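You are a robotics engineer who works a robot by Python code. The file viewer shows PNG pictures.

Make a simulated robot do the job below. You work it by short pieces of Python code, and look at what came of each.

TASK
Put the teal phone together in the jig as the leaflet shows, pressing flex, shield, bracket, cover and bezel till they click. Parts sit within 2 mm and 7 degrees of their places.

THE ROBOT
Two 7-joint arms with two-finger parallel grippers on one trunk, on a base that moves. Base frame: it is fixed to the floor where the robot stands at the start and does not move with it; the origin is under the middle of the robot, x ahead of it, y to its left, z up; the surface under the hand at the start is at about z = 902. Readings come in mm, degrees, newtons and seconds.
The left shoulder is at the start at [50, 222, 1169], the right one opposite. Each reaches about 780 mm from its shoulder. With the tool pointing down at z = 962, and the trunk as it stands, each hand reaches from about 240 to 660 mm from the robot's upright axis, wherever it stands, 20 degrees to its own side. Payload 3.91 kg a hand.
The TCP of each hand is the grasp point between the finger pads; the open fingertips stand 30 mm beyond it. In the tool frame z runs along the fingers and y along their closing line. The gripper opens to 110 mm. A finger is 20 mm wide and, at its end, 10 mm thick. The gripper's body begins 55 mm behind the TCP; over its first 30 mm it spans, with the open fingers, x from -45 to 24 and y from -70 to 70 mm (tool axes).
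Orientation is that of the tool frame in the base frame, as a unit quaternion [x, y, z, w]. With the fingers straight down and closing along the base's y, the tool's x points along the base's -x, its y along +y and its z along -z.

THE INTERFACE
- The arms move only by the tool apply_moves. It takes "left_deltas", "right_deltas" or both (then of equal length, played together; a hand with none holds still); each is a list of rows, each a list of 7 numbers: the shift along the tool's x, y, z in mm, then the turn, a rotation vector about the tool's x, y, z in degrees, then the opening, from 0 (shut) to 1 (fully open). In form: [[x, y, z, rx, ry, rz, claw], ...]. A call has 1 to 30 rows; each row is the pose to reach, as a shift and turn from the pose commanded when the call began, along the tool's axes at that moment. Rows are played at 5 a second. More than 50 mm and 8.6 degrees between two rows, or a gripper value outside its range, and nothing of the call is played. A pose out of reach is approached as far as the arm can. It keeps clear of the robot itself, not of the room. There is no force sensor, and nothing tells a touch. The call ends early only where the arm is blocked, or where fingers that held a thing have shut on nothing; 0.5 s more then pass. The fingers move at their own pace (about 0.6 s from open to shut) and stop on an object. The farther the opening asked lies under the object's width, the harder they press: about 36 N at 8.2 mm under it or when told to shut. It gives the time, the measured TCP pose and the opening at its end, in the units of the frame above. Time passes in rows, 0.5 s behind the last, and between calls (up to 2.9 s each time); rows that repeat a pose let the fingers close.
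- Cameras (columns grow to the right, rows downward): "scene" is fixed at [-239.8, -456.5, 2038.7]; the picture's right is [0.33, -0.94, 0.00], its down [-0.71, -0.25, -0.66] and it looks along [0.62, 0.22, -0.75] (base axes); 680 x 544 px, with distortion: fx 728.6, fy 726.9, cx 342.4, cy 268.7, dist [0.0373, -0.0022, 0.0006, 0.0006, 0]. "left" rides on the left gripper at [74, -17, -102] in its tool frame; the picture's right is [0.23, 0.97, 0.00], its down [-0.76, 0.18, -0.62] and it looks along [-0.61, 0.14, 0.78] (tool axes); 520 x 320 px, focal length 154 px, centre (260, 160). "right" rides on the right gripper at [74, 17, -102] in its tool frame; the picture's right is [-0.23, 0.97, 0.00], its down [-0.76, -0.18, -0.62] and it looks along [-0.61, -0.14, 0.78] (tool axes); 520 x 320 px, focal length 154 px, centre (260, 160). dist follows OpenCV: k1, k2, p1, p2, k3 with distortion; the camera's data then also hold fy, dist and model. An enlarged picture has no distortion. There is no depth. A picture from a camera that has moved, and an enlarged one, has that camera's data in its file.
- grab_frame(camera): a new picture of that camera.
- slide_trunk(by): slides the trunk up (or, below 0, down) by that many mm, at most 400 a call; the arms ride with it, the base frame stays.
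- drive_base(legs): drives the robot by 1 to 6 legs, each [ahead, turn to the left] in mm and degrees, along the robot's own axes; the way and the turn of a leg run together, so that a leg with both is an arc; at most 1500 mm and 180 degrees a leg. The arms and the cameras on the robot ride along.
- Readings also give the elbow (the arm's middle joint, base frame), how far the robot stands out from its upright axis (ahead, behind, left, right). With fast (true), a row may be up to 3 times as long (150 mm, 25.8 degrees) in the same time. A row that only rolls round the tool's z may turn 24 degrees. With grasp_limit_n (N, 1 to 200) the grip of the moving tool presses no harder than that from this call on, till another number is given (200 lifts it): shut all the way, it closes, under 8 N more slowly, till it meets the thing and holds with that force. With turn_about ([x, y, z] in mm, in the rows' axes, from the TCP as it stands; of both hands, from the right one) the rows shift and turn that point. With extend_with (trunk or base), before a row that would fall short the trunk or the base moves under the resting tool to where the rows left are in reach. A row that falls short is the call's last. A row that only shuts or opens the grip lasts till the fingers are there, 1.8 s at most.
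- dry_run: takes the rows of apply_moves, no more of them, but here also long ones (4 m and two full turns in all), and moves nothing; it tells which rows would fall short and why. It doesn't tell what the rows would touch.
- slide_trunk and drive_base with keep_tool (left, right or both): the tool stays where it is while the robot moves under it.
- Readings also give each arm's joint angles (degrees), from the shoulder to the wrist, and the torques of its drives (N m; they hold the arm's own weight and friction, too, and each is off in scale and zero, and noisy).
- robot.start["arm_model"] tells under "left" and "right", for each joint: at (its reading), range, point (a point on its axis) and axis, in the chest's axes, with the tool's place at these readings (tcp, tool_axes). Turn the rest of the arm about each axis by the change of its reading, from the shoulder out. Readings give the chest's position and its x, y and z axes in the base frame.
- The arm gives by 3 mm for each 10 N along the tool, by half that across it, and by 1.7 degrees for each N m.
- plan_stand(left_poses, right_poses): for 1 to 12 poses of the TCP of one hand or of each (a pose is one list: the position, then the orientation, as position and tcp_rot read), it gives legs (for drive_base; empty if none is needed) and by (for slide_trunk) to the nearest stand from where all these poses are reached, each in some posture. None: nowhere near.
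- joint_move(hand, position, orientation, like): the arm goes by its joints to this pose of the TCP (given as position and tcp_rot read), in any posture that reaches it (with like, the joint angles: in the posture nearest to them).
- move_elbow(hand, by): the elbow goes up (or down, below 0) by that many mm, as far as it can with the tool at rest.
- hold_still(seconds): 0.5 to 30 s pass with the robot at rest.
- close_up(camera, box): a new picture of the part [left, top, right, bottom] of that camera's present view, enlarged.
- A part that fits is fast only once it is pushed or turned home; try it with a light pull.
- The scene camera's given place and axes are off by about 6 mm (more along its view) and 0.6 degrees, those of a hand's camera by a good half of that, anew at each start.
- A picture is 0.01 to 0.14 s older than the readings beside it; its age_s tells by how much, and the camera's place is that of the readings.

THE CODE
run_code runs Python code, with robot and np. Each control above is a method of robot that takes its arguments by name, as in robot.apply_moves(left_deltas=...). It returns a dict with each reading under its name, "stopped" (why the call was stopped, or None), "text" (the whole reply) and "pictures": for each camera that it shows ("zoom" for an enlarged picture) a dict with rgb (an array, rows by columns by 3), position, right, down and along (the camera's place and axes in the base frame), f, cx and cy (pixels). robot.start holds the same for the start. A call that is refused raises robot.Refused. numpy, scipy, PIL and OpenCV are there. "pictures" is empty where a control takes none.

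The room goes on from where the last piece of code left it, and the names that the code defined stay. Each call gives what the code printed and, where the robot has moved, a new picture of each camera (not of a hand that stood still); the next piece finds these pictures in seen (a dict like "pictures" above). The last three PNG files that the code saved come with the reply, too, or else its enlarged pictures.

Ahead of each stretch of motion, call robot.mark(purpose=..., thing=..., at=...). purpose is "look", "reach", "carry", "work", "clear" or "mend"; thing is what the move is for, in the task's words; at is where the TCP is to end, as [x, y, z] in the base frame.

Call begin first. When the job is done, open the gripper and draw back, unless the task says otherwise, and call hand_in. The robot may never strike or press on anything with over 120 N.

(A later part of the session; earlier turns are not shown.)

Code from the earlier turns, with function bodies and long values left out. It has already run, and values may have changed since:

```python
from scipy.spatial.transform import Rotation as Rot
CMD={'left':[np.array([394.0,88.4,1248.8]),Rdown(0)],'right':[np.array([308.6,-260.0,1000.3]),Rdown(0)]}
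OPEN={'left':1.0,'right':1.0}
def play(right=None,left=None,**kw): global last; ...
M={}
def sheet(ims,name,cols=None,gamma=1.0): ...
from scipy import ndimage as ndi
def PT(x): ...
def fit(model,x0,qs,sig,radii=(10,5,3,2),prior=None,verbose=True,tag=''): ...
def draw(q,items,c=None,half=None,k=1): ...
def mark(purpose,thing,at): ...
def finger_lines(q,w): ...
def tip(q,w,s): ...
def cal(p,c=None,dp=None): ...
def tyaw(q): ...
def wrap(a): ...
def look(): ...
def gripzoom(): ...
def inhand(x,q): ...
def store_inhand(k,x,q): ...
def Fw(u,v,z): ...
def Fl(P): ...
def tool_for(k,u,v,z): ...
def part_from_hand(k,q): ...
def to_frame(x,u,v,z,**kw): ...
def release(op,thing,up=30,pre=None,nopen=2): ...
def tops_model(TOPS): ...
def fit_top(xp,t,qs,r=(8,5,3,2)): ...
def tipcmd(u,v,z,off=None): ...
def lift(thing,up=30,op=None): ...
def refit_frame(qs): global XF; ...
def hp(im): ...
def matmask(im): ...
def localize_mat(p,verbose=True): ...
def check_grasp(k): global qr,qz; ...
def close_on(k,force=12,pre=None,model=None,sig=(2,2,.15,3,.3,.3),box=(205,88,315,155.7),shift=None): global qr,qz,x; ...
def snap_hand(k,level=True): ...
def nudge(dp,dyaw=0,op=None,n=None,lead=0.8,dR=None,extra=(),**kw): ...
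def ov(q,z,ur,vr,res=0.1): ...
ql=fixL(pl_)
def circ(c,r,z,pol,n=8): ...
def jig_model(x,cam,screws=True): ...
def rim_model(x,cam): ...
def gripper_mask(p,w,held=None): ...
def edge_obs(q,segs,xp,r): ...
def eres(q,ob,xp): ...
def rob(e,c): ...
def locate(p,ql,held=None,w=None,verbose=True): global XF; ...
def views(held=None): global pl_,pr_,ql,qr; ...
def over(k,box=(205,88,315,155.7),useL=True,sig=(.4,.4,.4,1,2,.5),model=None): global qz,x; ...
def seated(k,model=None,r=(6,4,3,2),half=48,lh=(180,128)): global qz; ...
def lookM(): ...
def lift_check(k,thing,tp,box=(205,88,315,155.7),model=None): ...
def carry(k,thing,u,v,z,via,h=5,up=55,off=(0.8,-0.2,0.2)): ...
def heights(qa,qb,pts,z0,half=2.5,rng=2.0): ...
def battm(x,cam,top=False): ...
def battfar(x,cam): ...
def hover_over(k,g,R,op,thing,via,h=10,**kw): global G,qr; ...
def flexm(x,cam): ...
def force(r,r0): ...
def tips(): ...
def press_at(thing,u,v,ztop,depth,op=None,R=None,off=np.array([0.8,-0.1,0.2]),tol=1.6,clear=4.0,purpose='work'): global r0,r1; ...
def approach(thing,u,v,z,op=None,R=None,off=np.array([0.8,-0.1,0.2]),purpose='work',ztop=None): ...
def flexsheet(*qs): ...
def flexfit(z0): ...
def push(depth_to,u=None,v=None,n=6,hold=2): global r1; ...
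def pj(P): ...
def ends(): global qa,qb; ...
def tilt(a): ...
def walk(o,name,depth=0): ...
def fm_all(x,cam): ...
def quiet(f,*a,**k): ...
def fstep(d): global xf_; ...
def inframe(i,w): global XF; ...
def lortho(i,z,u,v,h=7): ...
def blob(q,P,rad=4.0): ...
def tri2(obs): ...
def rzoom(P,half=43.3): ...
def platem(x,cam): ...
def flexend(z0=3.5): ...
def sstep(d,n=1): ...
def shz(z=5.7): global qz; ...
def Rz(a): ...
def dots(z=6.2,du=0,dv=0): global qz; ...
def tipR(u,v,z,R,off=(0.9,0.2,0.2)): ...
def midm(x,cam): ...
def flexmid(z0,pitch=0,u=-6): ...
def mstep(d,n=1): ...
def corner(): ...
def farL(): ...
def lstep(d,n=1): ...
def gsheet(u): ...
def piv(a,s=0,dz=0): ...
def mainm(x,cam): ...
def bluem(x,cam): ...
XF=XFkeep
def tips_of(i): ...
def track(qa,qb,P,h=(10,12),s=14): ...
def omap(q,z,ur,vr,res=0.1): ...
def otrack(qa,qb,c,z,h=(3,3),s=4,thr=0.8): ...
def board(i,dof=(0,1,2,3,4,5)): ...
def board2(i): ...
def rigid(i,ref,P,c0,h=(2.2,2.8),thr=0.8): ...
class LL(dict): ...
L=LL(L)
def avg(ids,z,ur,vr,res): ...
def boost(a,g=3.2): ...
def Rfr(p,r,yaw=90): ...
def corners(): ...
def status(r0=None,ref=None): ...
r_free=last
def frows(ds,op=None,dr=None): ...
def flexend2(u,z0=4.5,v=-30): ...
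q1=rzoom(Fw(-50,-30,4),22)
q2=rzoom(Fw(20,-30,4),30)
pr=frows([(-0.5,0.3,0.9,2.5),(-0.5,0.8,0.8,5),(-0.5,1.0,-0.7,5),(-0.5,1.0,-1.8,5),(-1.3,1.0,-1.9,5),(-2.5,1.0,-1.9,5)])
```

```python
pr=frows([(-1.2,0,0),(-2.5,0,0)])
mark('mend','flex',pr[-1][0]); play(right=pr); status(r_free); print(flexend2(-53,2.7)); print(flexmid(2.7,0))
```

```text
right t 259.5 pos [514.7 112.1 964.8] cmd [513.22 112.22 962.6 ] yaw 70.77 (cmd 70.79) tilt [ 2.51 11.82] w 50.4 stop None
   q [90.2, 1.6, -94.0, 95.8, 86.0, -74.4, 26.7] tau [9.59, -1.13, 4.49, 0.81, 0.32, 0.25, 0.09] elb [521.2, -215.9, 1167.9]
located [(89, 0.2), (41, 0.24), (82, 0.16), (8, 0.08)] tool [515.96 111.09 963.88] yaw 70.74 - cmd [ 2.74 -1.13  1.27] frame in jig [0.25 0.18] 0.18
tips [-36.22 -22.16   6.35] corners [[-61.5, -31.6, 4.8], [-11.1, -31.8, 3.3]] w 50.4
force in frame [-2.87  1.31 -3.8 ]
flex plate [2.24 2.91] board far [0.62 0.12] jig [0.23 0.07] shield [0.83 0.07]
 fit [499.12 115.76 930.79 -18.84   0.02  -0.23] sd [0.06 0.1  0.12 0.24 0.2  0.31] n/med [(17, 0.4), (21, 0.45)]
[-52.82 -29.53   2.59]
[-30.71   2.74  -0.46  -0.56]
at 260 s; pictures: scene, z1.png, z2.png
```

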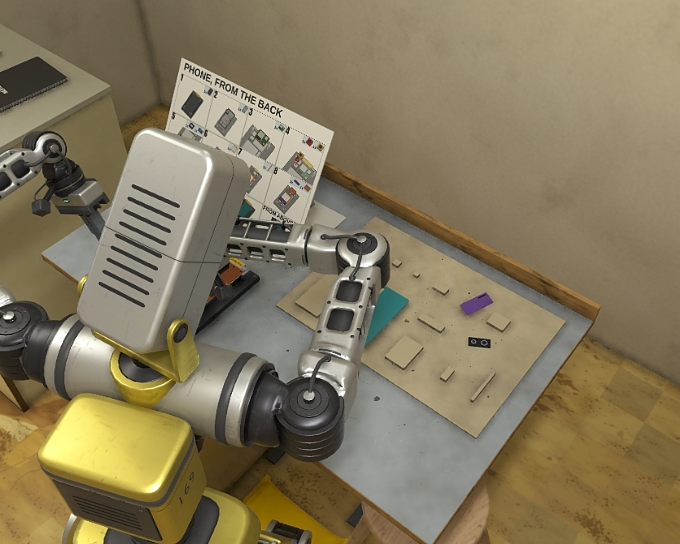

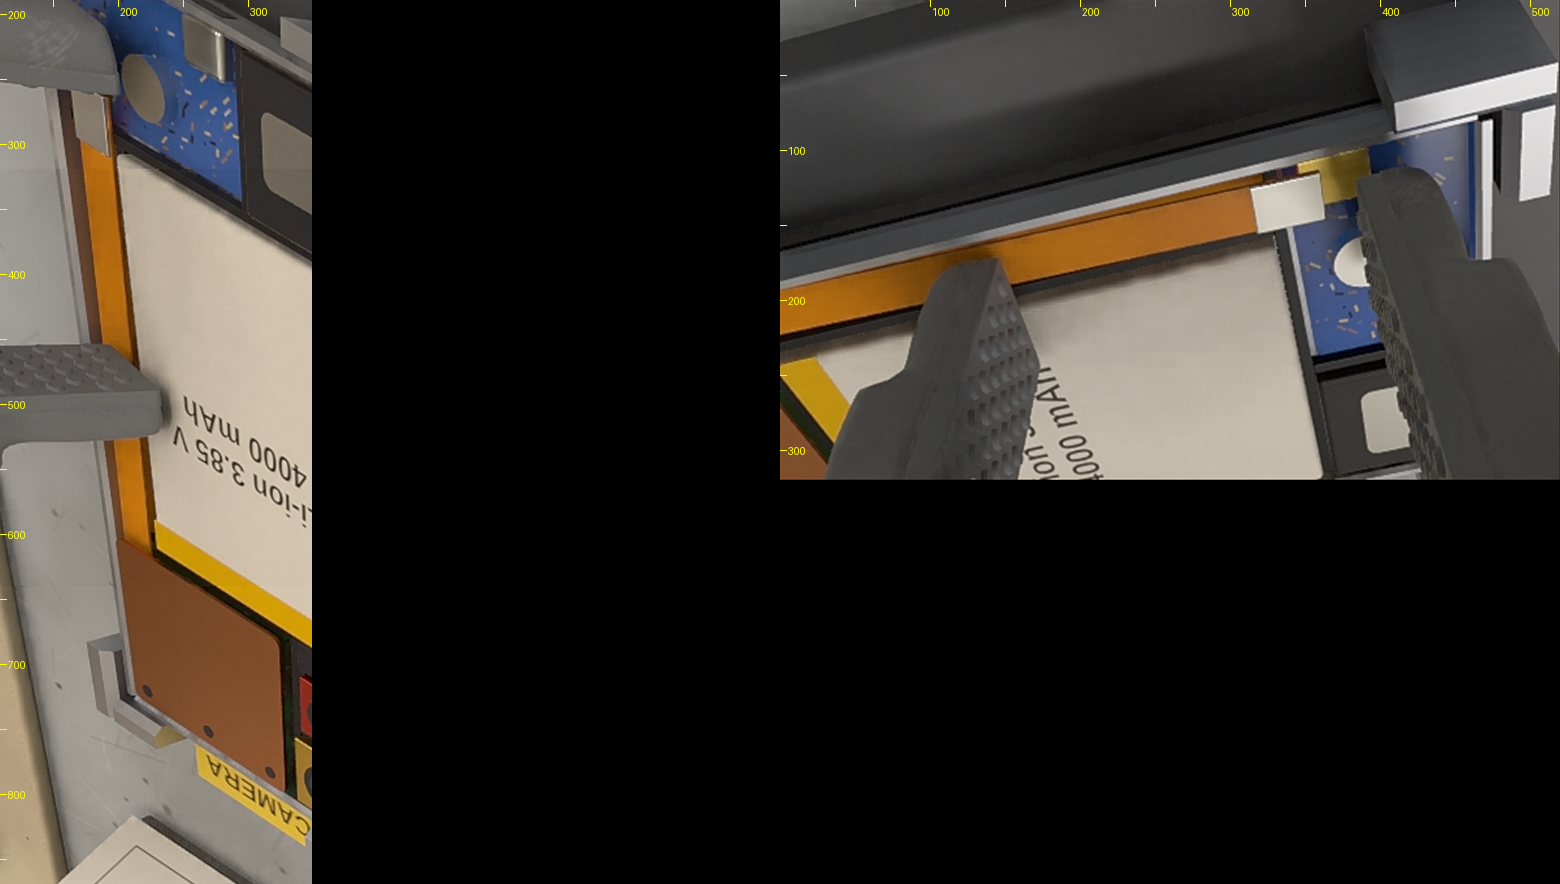

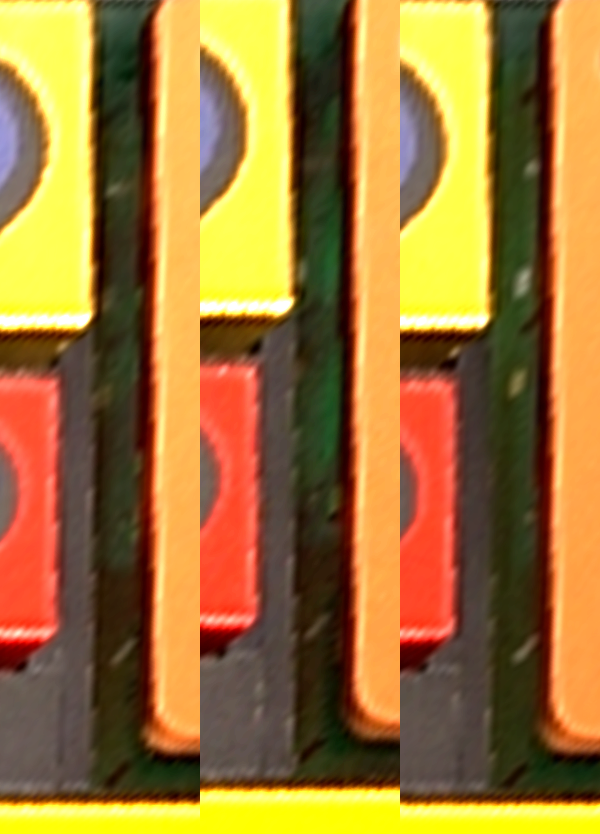

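```python
L['a']=ql
pr=frows([(-1.0,0.1,0),(-2.1,0.2,0)])
mark('mend','flex',pr[-1][0]); play(right=pr); status(r_free); print(flexend2(-55,2.7)); print(flexmid(2.7,0))
def bpos(ref): return [otrack(L[ref],ql,c,1.0,h=h,s=1.5,thr=0.3) for c,h in (((44.6,10.3),(1.3,0.9)),((60.8,11.5),(1.5,0.6)),((38,10.6),(1.0,0.9)))]
print(bpos('a'))
```

```text
right t 260.1 pos [512.3 113.4 964.3] cmd [511.31 113.1  962.6 ] yaw 70.77 (cmd 70.79) tilt [ 2.51 11.82] w 50.4 stop None
   q [90.3, 1.4, -94.0, 96.2, 85.8, -74.4, 27.3] tau [9.4, -1.17, 4.47, 0.59, 0.41, 0.31, 0.08] elb [521.3, -212.2, 1168.8]
located [(86, 0.17), (55, 0.51), (85, 0.15), (8, 0.07)] tool [512.77 112.19 963.75] yaw 70.73 - cmd [ 1.46 -0.91  1.15] frame in jig [-0.27  0.2 ] 0.13
tips [-39.   -22.2    6.23] corners [[-64.3, -31.6, 4.6], [-13.9, -31.8, 3.2]] w 50.4
force in frame [-2.77  2.   -4.45]
flex plate [-0.32  2.75] board far [0.14 0.11] jig [0.03 0.09] shield [0.3  0.04]
 fit [496.11 116.69 931.22 -18.99   0.04   0.67] sd [0.07 0.09 0.11 0.25 0.2  0.31] n/med [(16, 0.23), (23, 0.75)]
[-55.42 -29.69   3.02]
[-30.74   2.81  -0.43  -0.53]
[array([-1.13, -0.2 ]), array([-1.03, -0.15]), array([-1.15, -0.16])]
at 260 s; pictures: scene, z1.png, z2.png
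```

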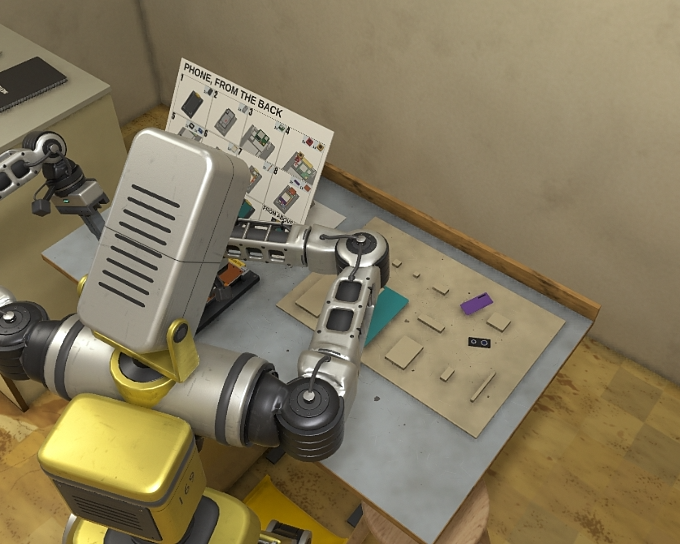

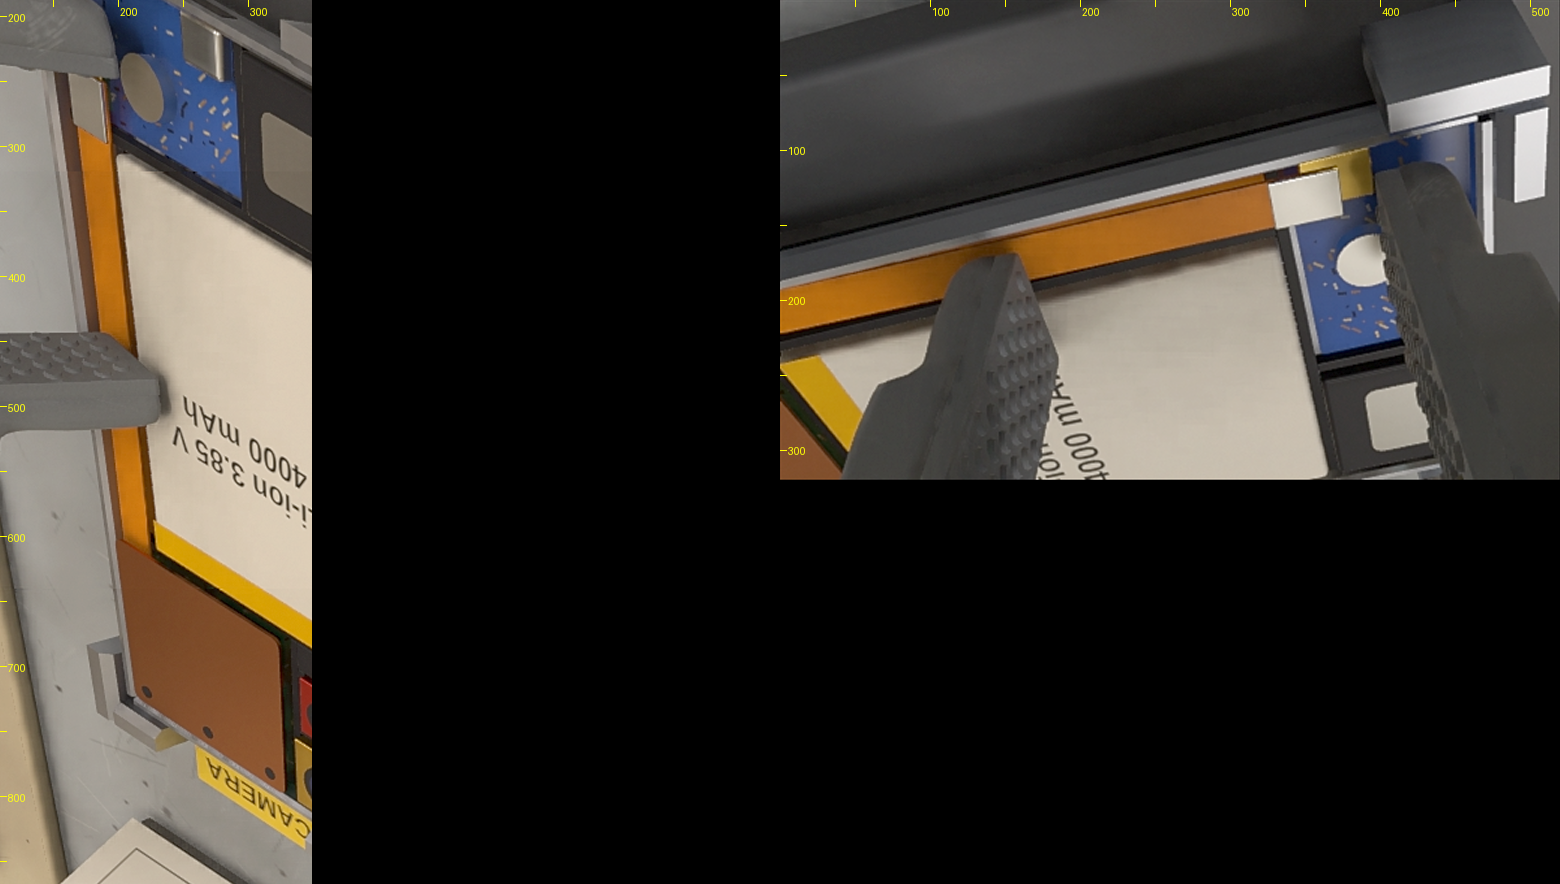

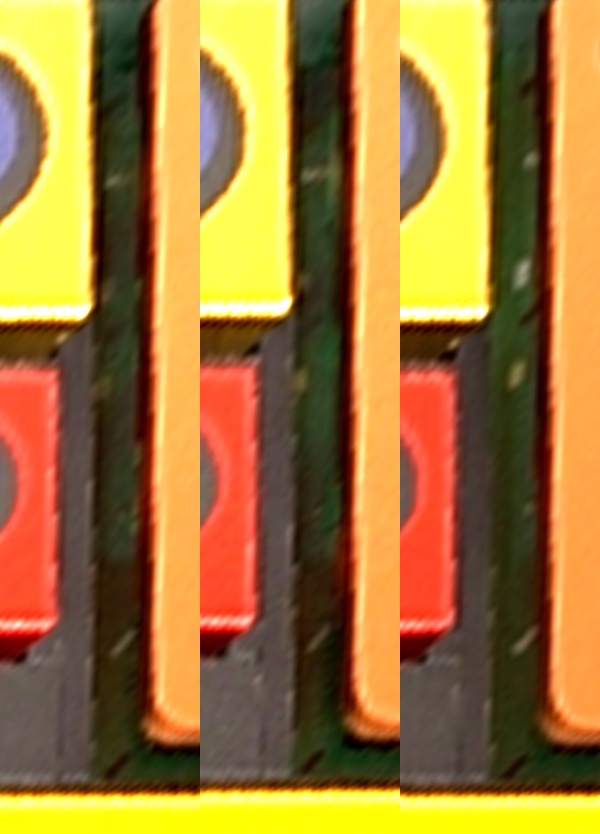

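```python
L['b']=ql
pr=frows([(0.8,0,-1),(1.2,0,-3.5),(1.2,0,-5.5),(1.2,0,-5.5)])
mark('work','flex',pr[0][0]); play(right=pr); status(r_free); print(flexend2(-55,2.7)); print(flexmid(2.7,0)); print(bpos('b'))
```

```text
right t 261.0 pos [511.8 113.5 963.9] cmd [512.44 112.7  957.1 ] yaw 70.82 (cmd 70.79) tilt [ 2.78 12.03] w 50.2 stop None
   q [90.2, 1.4, -94.2, 96.3, 85.4, -74.3, 27.4] tau [7.15, -0.63, 1.3, 0.31, 0.23, -0.02, 0.14] elb [521.3, -212.2, 1168.8]
located [(89, 0.15), (39, 0.11), (68, 0.55), (6, 0.07)] tool [511.97 112.44 963.25] yaw 70.77 - cmd [-0.47 -0.26  6.14] frame in jig [-0.49  0.08] 0.11
tips [-39.5  -22.02   5.74] corners [[-64.7, -31.5, 4.0], [-14.5, -31.6, 2.8]] w 50.2
force in frame [ -1.5    1.95 -12.98]
flex plate [-1.49  3.12] board far [-0.27  0.2 ] jig [0.02 0.07] shield [-0.09  0.27]
 fit [495.28 117.03 931.05 -18.91   0.05   0.49] sd [0.06 0.09 0.11 0.25 0.2  0.3 ] n/med [(17, 0.42), (22, 0.55)]
[-56.08 -29.54   2.85]
[-30.53   2.58  -0.44  -0.54]
[array([-0.37,  0.32]), array([-0.34,  0.2 ]), array([-0.31,  0.24])]
at 261 s; pictures: scene, z1.png, z2.png
```

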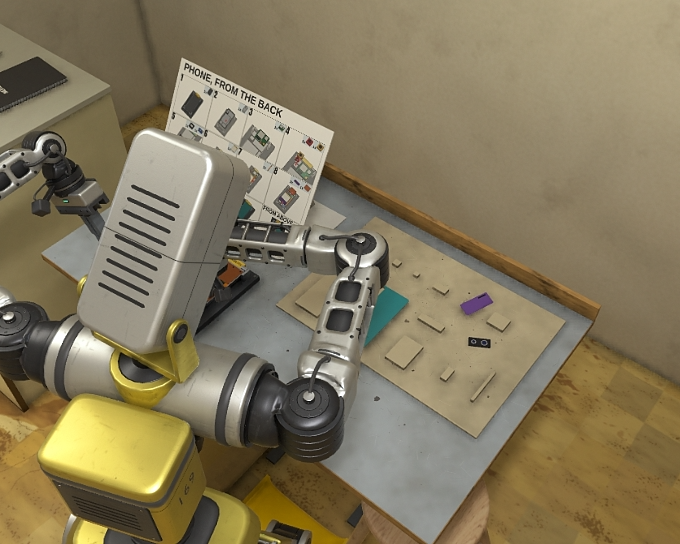

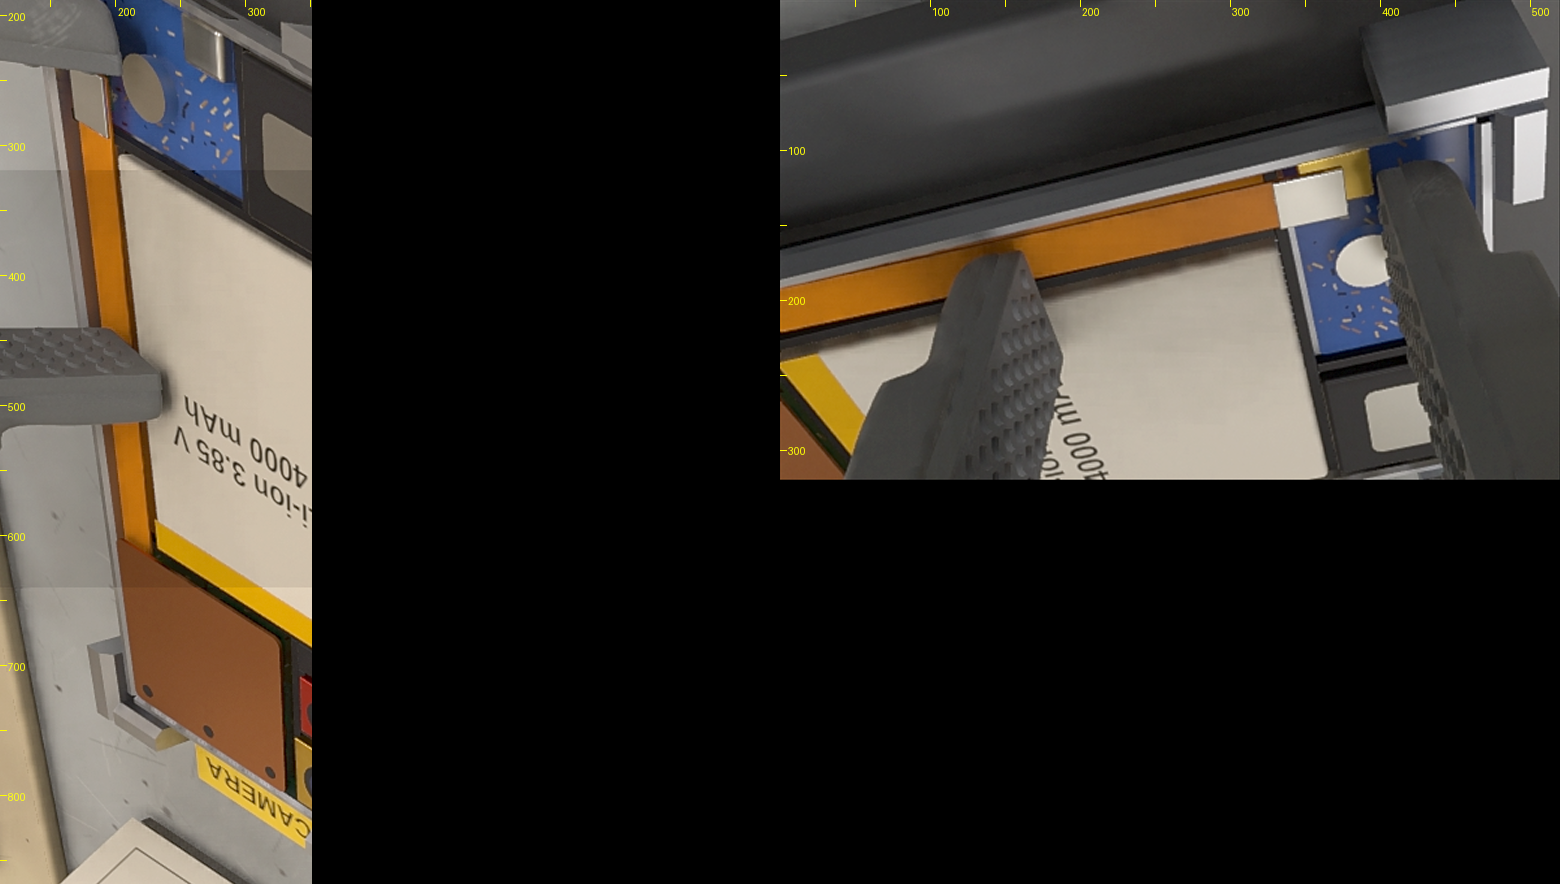

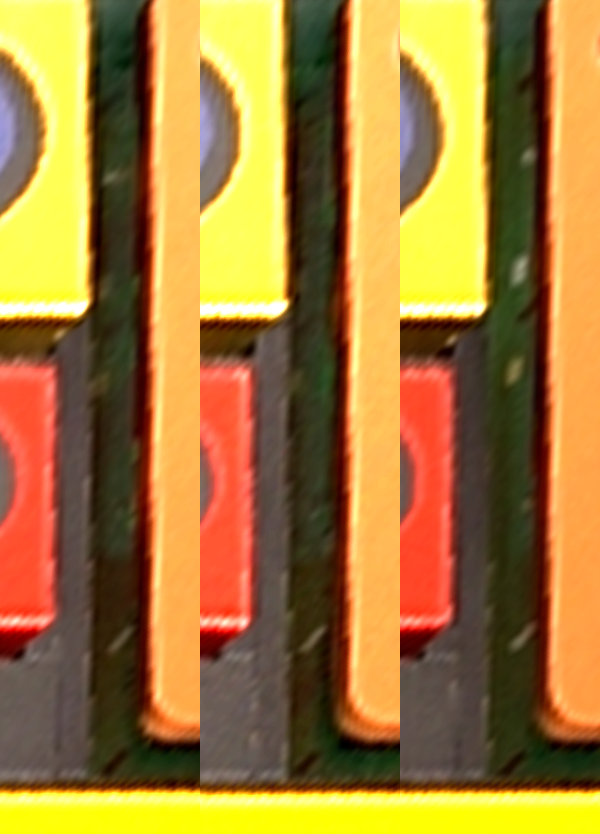

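```python
L['c']=ql
ks=sorted(int(k[1:]) for k in M if k[0]=='r' and k[1:].isdigit()); print(ks[-8:])
for i in ks[-6:]:
    fr_=otrack(L[393],L[i],(74.5,9),5.2); f2=otrack(L[393],L[i],(-78,36),5.4,h=(2.5,2.5),thr=0.5)
    print(i,'frame',fr_,'main',otrack(L[393],L[i],(44.2,10.3),1.0,h=(1.3,0.9),s=2.5,thr=0.3)-fr_,'sub',otrack(L[393],L[i],(-71,-4),2.5,h=(3,4),thr=0.6)-fr_,'spk',otrack(L[393],L[i],(-58,14),4,h=(3,3),thr=0.6)-fr_,'batt',otrack(L[393],L[i],(-5,10),4.5,h=(6,8))-fr_,'flex',otrack(L[ks[-1]],L[i],(-49.5,-30),3.5,h=(2.5,5),s=6,thr=0.5)-fr_)
```

```text
[391, 393, 395, 397, 399, 401, 403, 405]
395 frame [-0.    0.01] main [0. 0.] sub [-0.01 -0.02] spk [ 0.01 -0.01] batt [ 0. -0.] flex [ 1.31 -3.06]
397 frame [0.85 0.08] main [0.92 0.29] sub [ 0.76 -0.4 ] spk [-0.02 -0.48] batt [ 0.05 -0.27] flex [ 5.07 -0.22]
399 frame [0.87 0.01] main [0.96 0.3 ] sub [ 0.42 -0.56] spk [-0.06 -0.43] batt [ 0.01 -0.24] flex [ 4.77 -0.3 ]
401 frame [0.84 0.07] main [0.66 0.32] sub [-0.13 -0.39] spk [-0.11 -0.46] batt [-0.   -0.27] flex [ 3.05 -0.34]
403 frame [0.3  0.04] main [0.05 0.14] sub [-0.07 -0.53] spk [-0.09 -0.31] batt [-0.03 -0.17] flex [ 0.91 -0.41]
405 frame [-0.09  0.27] main [0.09 0.22] sub [ 0.09 -0.64] spk [ 0.12 -0.49] batt [ 0.07 -0.18] flex [ 0.09 -0.27]
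at 261 s; pictures: none, as the robot has not moved
```

```python
pr=frows([(0.3,0,3),(0.8,0,5.3),(2.0,0,5.5),(3.4,0,5.5)])
mark('work','flex',pr[-1][0]); play(right=pr); status(r_free); print(flexend2(-55,2.7))
def rel():
    fr_=otrack(L[393],ql,(74.5,9),5.2)
    print('frame',fr_,'main',otrack(L[393],ql,(44.2,10.3),1.0,h=(1.3,0.9),s=2.5,thr=0.3)-fr_,'sub',otrack(L[393],ql,(-71,-4),2.5,h=(3,4),thr=0.6)-fr_,'flex',otrack(L[405],ql,(-49.5,-30),3.5,h=(2.5,5),s=6,thr=0.5)-fr_)
rel()
```

```text
right t 262.1 pos [513.  112.1 963.5] cmd [515.65 111.59 962.6 ] yaw 70.97 (cmd 70.79) tilt [ 2.11 11.98] w 50.0 stop None
   q [90.0, 1.7, -93.8, 95.8, 86.1, -74.5, 26.4] tau [9.9, 0.55, 4.67, -0.89, -0.49, -0.02, -0.07] elb [520.1, -212.7, 1168.2]
located [(87, 0.14), (44, 0.19), (78, 0.39), (8, 0.05)] tool [514.12 111.41 963.9 ] yaw 70.92 - cmd [-1.53 -0.17  1.3 ] frame in jig [0.3  0.09] 0.12
tips [-38.2  -22.38   6.39] corners [[-63.3, -31.9, 4.9], [-13.3, -31.9, 3.2]] w 50.0
force in frame [ 1.4   3.16 -4.56]
flex plate [0.35 2.62] board far [1.87 0.04] jig [0.66 0.04] shield [0.85 0.04]
 fit [496.79 115.46 930.72 -18.76   0.07   0.43] sd [0.06 0.08 0.11 0.21 0.2  0.27] n/med [(15, 0.06), (24, 0.86)]
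[-54.93 -30.54   2.52]
frame [0.85 0.04] main [0.77 0.35] sub [ 0.35 -0.71] flex [ 1.08 -0.57]
at 262 s; pictures: scene, z1.png, z2.png
```

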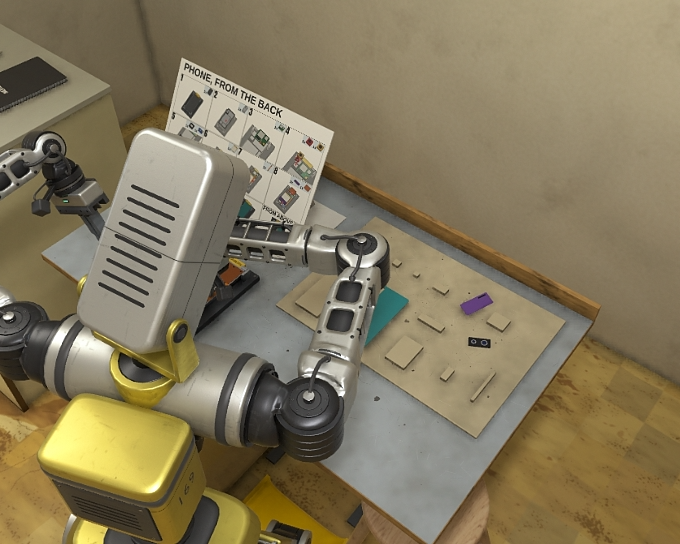

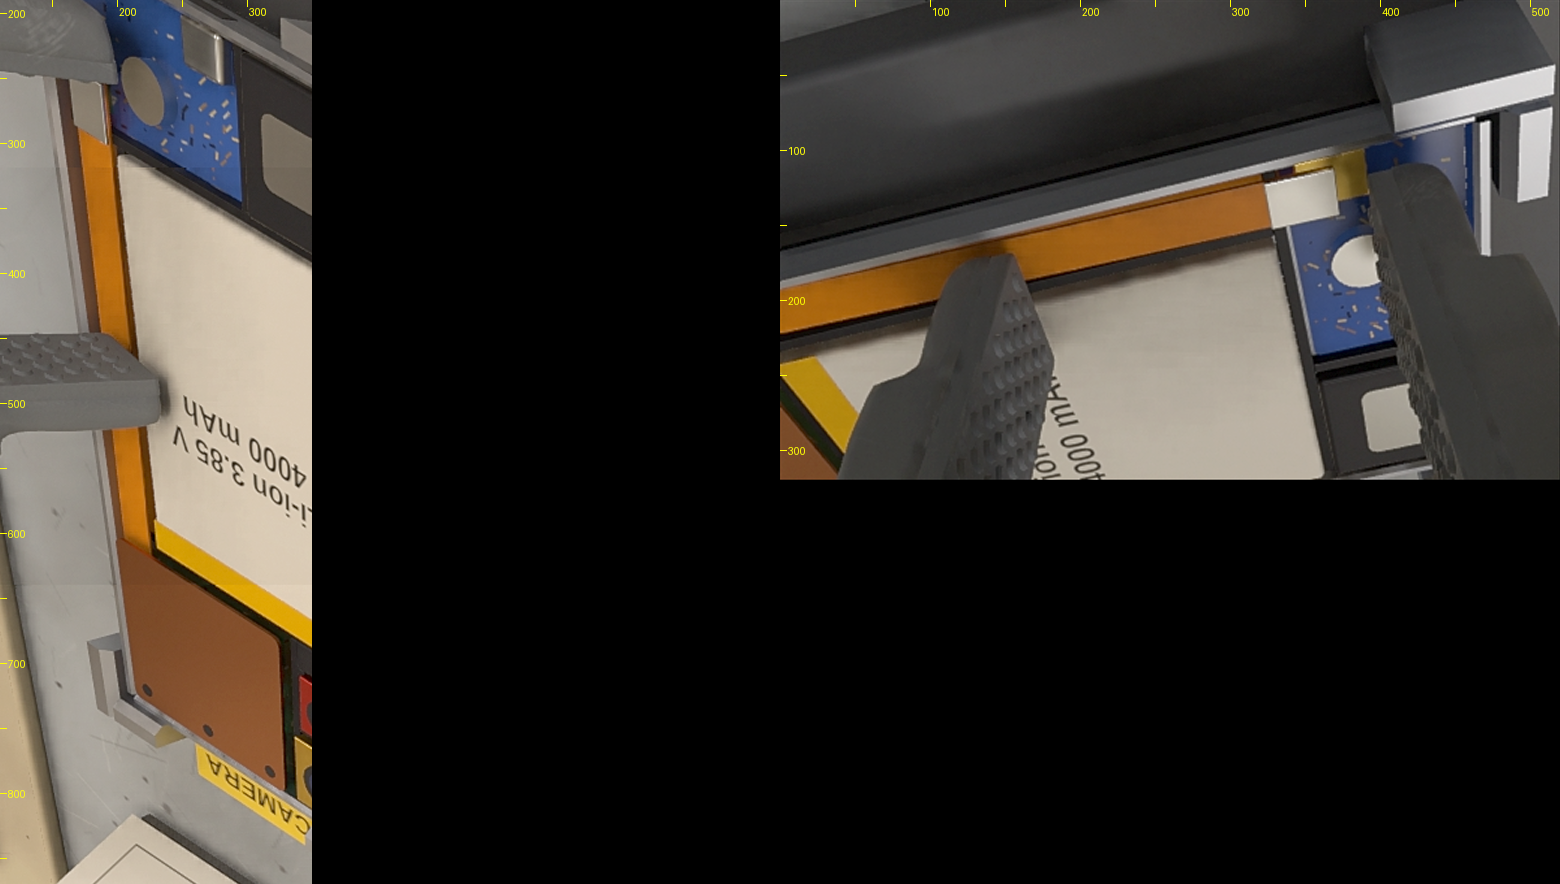

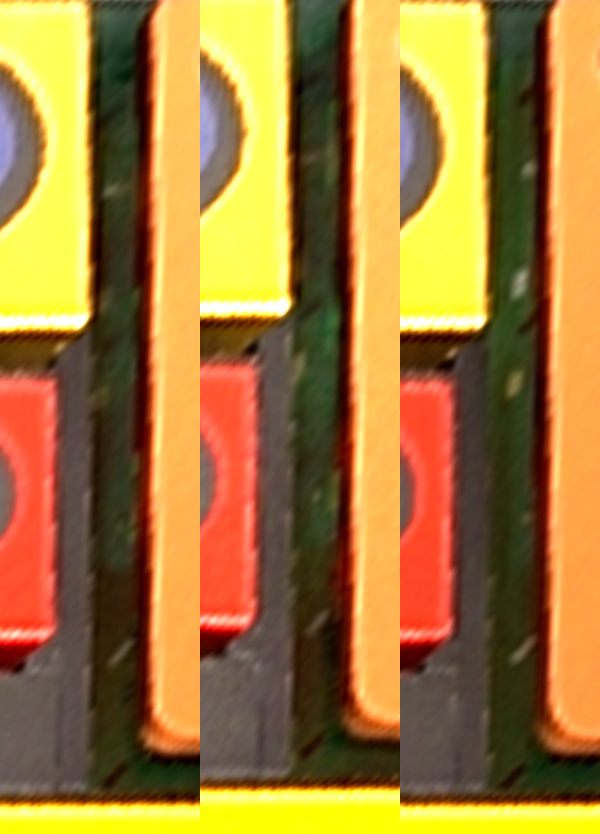

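```python
pr=frows([(0.9,0,0),(1.8,0,0)])
mark('work','flex',pr[-1][0]); play(right=pr); status(r_free); print(flexend2(-54,2.7)); rel()
```

```text
right t 263.0 pos [514.8 112.  964.6] cmd [517.35 111.   962.6 ] yaw 70.90 (cmd 70.79) tilt [ 1.96 12.01] w 50.0 stop None
   q [90.0, 1.8, -93.7, 95.6, 86.2, -74.5, 26.1] tau [10.18, 0.66, 4.44, -0.93, -0.5, -0.1, -0.04] elb [518.5, -215.4, 1170.2]
located [(90, 0.18), (41, 0.23), (87, 0.34), (8, 0.07)] tool [515.29 111.18 963.95] yaw 70.91 - cmd [-2.06  0.18  1.34] frame in jig [0.36 0.12] 0.14
tips [-37.14 -22.25   6.43] corners [[-62.2, -31.8, 4.9], [-12.2, -31.8, 3.2]] w 50.0
force in frame [ 1.74  2.67 -4.36]
flex plate [0.78 2.87] board far [1.76 0.04] jig [ 0.54 -0.02] shield [0.81 0.01]
 fit [496.84 115.49 930.68 -18.76   0.07   0.42] sd [0.06 0.08 0.11 0.21 0.2  0.27] n/med [(15, 0.05), (25, 0.94)]
[-54.97 -30.5    2.48]
frame [0.81 0.01] main [0.83 0.43] sub [ 0.36 -0.64] flex [ 1.18 -0.46]
at 263 s; pictures: scene, z1.png, z2.png
```

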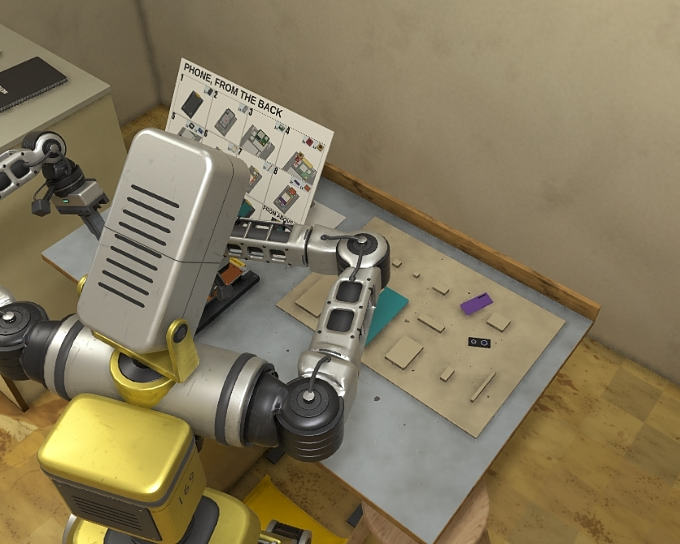

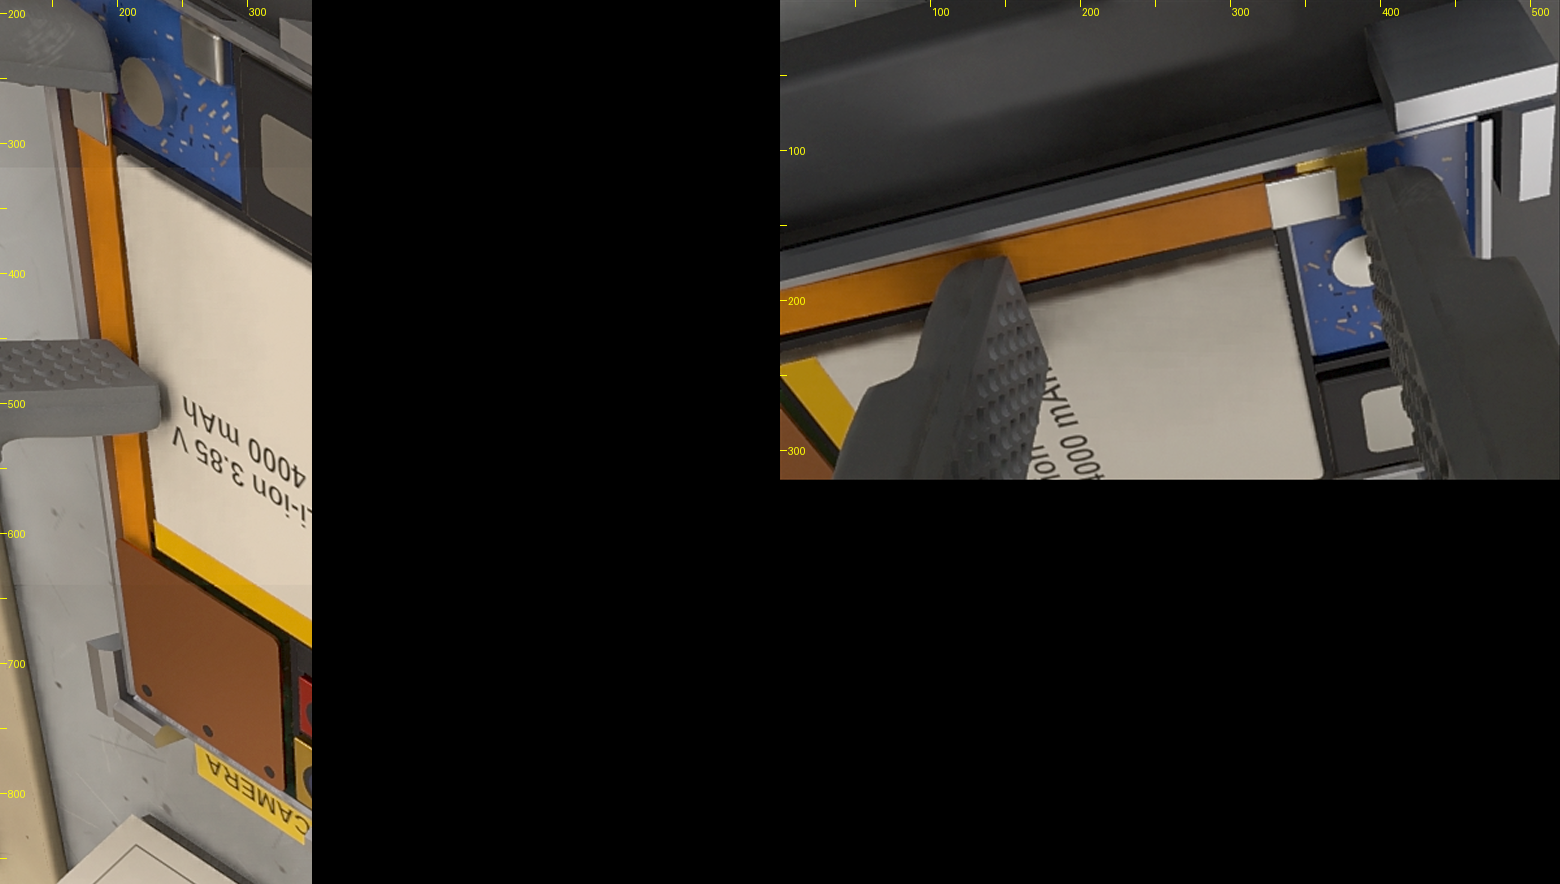

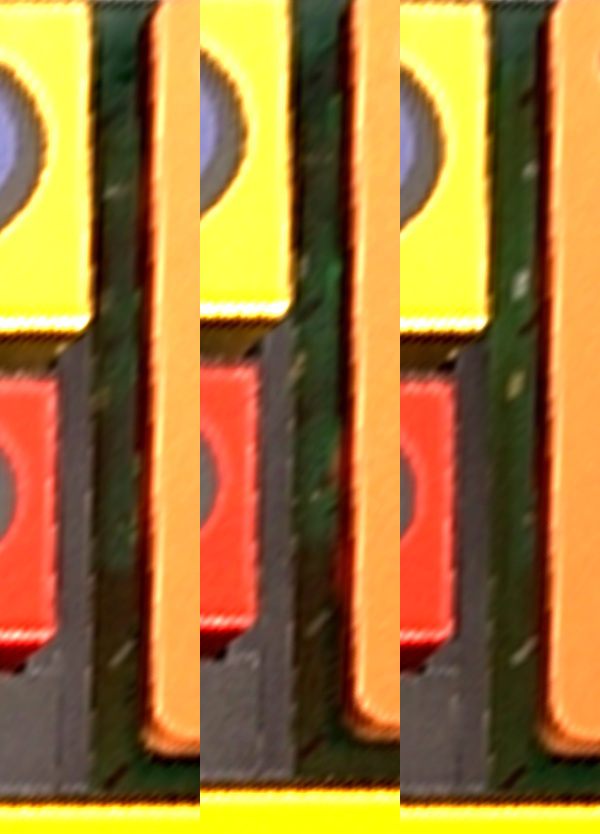

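```python
pr=frows([(-2.3,0,2.0,0),(-4.0,-0.8,3.0,-2.5),(-4.8,-1.2,2.5,-5),(-4.6,-1.2,2.0,-5),(-3.2,-1.2,1.9,-5),(-2.0,-1.2,1.9,-5),(-1.0,-1.2,1.9,-5)])
mark('work','flex',pr[-1][0]); play(right=pr); status(r_free); print(flexend2(-54,2.7)); rel()
```

```text
right t 264.7 pos [515.4 111.6 964.9] cmd [516.01 110.19 964.5 ] yaw 70.88 (cmd 70.79) tilt [ 6.58 10.17] w 50.3 stop None
   q [93.3, 0.5, -96.2, 97.5, 84.0, -74.4, 29.6] tau [11.51, 1.2, 5.73, -0.5, -0.38, 0.04, -0.02] elb [518.7, -207.9, 1182.1]
located [(90, 0.14), (43, 0.19), (82, 0.13), (8, 0.04)] tool [515.83 110.23 965.6 ] yaw 70.84 - cmd [-0.18  0.04  1.09] frame in jig [0.38 0.15] 0.14
tips [-33.78 -23.08   8.09] corners [[-58.8, -32.6, 4.5], [-8.6, -32.6, 7.1]] w 50.3
force in frame [1.69 0.46 0.7 ]
flex plate [-3.87 -3.1 ] board far [0.7 0. ] jig [0.43 0.02] shield [ 0.92 -0.02]
 fit [497.91 115.63 930.02 -18.89   0.     0.05] sd [0.06 0.07 0.09 0.2  0.2  0.25] n/med [(15, 0.14), (11, 0.05)]
[-54.02 -30.05   1.82]
frame [ 0.92 -0.02] main [0.78 0.3 ] sub [ 0.29 -0.64] flex [nan nan]
at 265 s; pictures: scene, right, z1.png, z2.png
```

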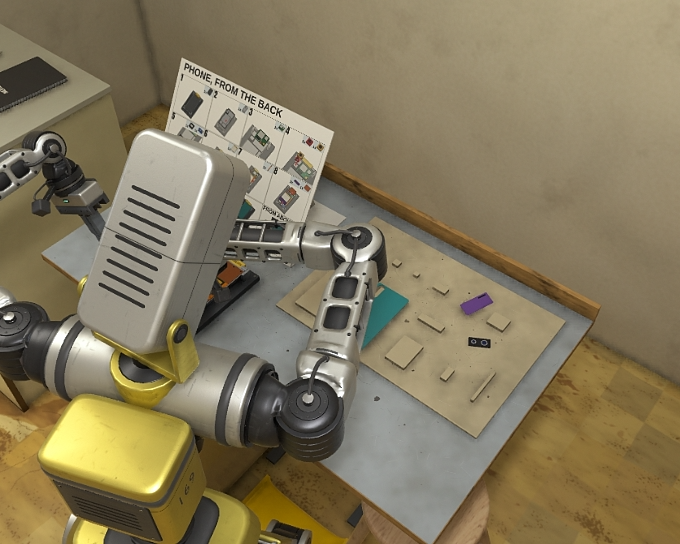

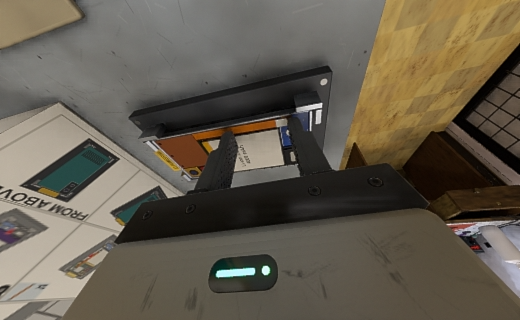

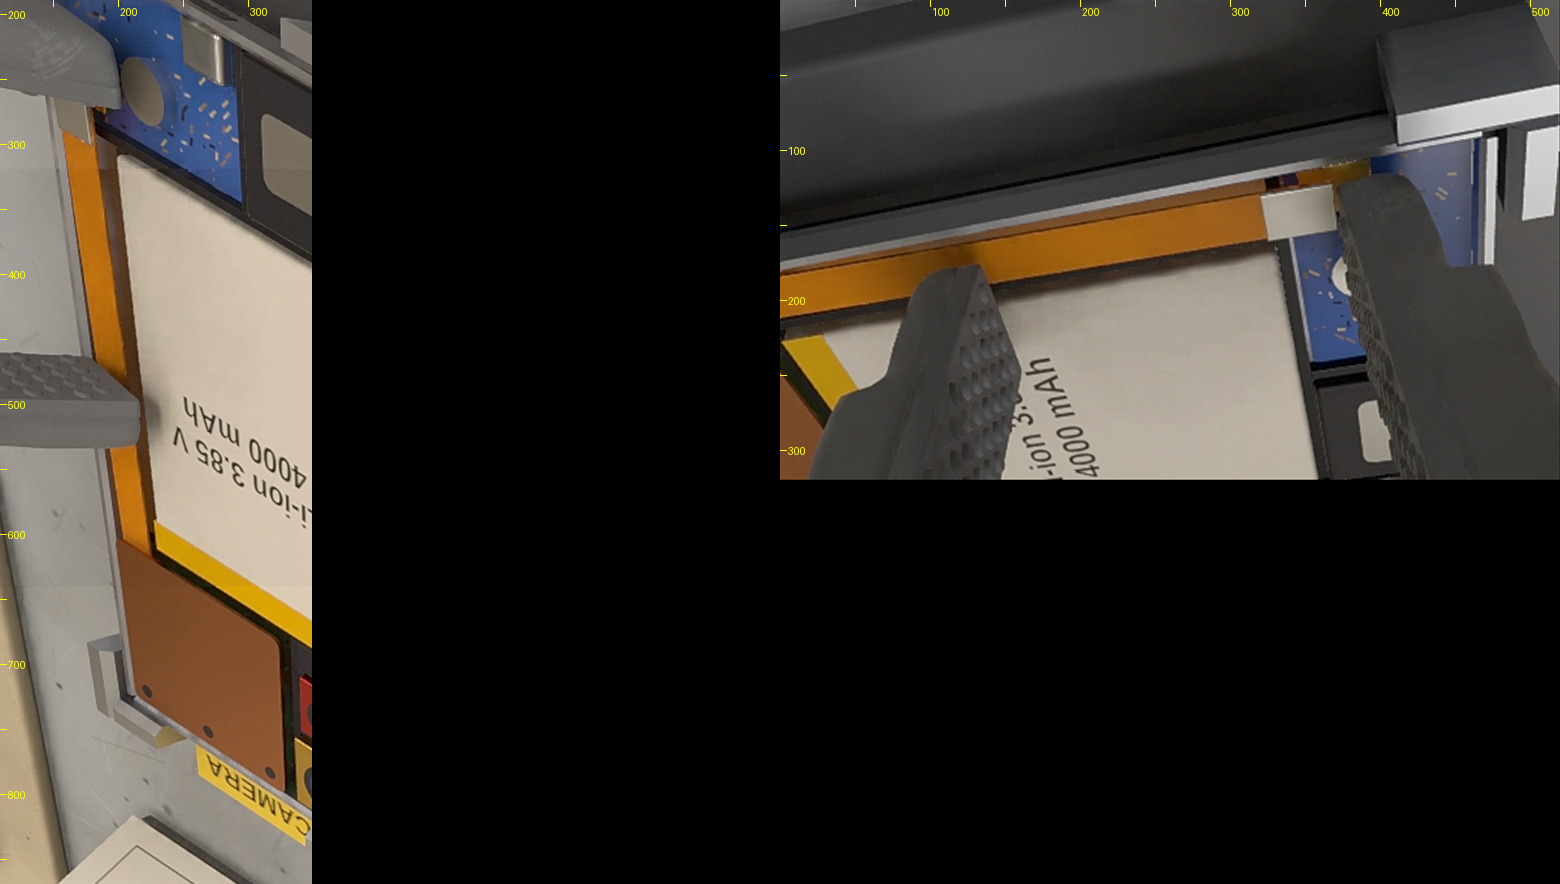

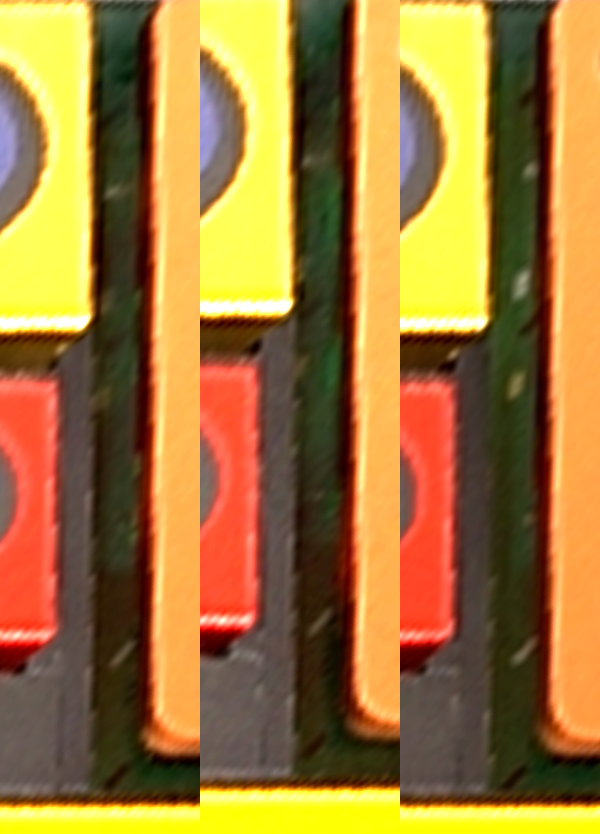

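```python
print(flexend2(-54,4.8)); print(flexmid(3.7,1.2))
L['d']=ql
q1=rzoom(Fw(-50,-30,4),22); q2=rzoom(Fw(20,-30,4),30)
sheet([draw(q1,[finger_lines(q1,49.3)],k=1.5),draw(q2,[],k=1.5),draw(ql,[],Fw(-50,-28,4),(78,48),5),draw(ql,[],Fw(28,-28,4),(78,48),5)],'z1.png',cols=2,gamma=0.75)
sheet([np.array(ov(L[i],3.1,(-65,40),(-42,-20),0.085)) for i in (395,397,403,409,411)],'z2.png',gamma=0.75)
def strip(q,z=3.1):
    out=[]
    for u in (-42,-30,20,30):
        a=omap(q,z,(u-2,u+2),(-41,-22),0.05).astype(float).mean(0); s=a[:,0]-a[:,2]; g=ndi.gaussian_filter1d(s,3,order=1); out.append([round(-22-0.05*g.argmax(),2),round(-22-0.05*g.argmin(),2)])
    return out
for i in (90,94,104,230,234,238,371,395,397,399,401,403,405,407,409,411): print(i,strip(L[i]))
```

```text
fit [497.6  115.25 933.15 -18.53  -0.05   0.07] sd [0.05 0.08 0.08 0.21 0.19 0.22] n/med [(18, 0.41), (27, 0.08)]
[-54.19 -30.5    4.95]
[-30.75   4.07  -0.61   1.49]
90 [[np.float64(-27.9), np.float64(-36.3)], [np.float64(-27.85), np.float64(-36.25)], [np.float64(-27.7), np.float64(-36.2)], [np.float64(-27.35), np.float64(-25.3)]]
94 [[np.float64(-25.9), np.float64(-34.1)], [np.float64(-25.9), np.float64(-34.0)], [np.float64(-25.55), np.float64(-33.75)], [np.float64(-25.7), np.float64(-24.95)]]
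104 [[np.float64(-25.65), np.float64(-33.75)], [np.float64(-25.45), np.float64(-33.55)], [np.float64(-24.65), np.float64(-32.85)], [np.float64(-25.1), np.float64(-32.75)]]
230 [[np.float64(-26.4), np.float64(-34.6)], [np.float64(-26.45), np.float64(-34.6)], [np.float64(-26.3), np.float64(-34.65)], [np.float64(-26.4), np.float64(-24.85)]]
234 [[np.float64(-25.7), np.float64(-33.8)], [np.float64(-25.65), np.float64(-33.65)], [np.float64(-25.2), np.float64(-33.25)], [np.float64(-25.1), np.float64(-24.2)]]
238 [[np.float64(-28.0), np.float64(-36.4)], [np.float64(-27.95), np.float64(-36.3)], [np.float64(-27.75), np.float64(-36.2)], [np.float64(-27.55), np.float64(-24.8)]]
371 [[np.float64(-25.75), np.float64(-33.9)], [np.float64(-26.05), np.float64(-34.15)], [np.float64(-27.0), np.float64(-35.1)], [np.float64(-26.85), np.float64(-24.75)]]
395 [[np.float64(-28.2), np.float64(-36.85)], [np.float64(-28.1), np.float64(-36.65)], [np.float64(-27.55), np.float64(-35.8)], [np.float64(-27.3), np.float64(-24.9)]]
397 [[np.float64(-25.05), np.float64(-33.3)], [np.float64(-25.35), np.float64(-33.55)], [np.float64(-26.3), np.float64(-34.5)], [np.float64(-26.55), np.float64(-24.95)]]
399 [[np.float64(-25.35), np.float64(-33.45)], [np.float64(-25.6), np.float64(-33.75)], [np.float64(-26.75), np.float64(-34.85)], [np.float64(-27.0), np.float64(-25.0)]]
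401 [[np.float64(-25.35), np.float64(-33.5)], [np.float64(-25.65), np.float64(-33.75)], [np.float64(-26.7), np.float64(-34.85)], [np.float64(-26.95), np.float64(-25.0)]]
403 [[np.float64(-25.5), np.float64(-33.65)], [np.float64(-25.75), np.float64(-33.9)], [np.float64(-26.9), np.float64(-35.0)], [np.float64(-27.15), np.float64(-25.05)]]
405 [[np.float64(-25.15), np.float64(-33.3)], [np.float64(-25.45), np.float64(-33.55)], [np.float64(-26.5), np.float64(-34.6)], [np.float64(-26.55), np.float64(-24.65)]]
407 [[np.float64(-25.7), np.float64(-33.8)], [np.float64(-25.9), np.float64(-34.0)], [np.float64(-26.85), np.float64(-35.05)], [np.float64(-27.05), np.float64(-25.05)]]
409 [[np.float64(-25.55), np.float64(-33.7)], [np.float64(-25.8), np.float64(-33.9)], [np.float64(-26.7), np.float64(-34.95)], [np.float64(-26.95), np.float64(-25.0)]]
411 [[np.float64(-29.3), np.float64(-37.9)], [np.float64(-28.95), np.float64(-37.65)], [np.float64(-27.75), np.float64(-36.15)], [np.float64(-27.4), np.float64(-25.1)]]
at 265 s; pictures: z1.png, z2.png
```

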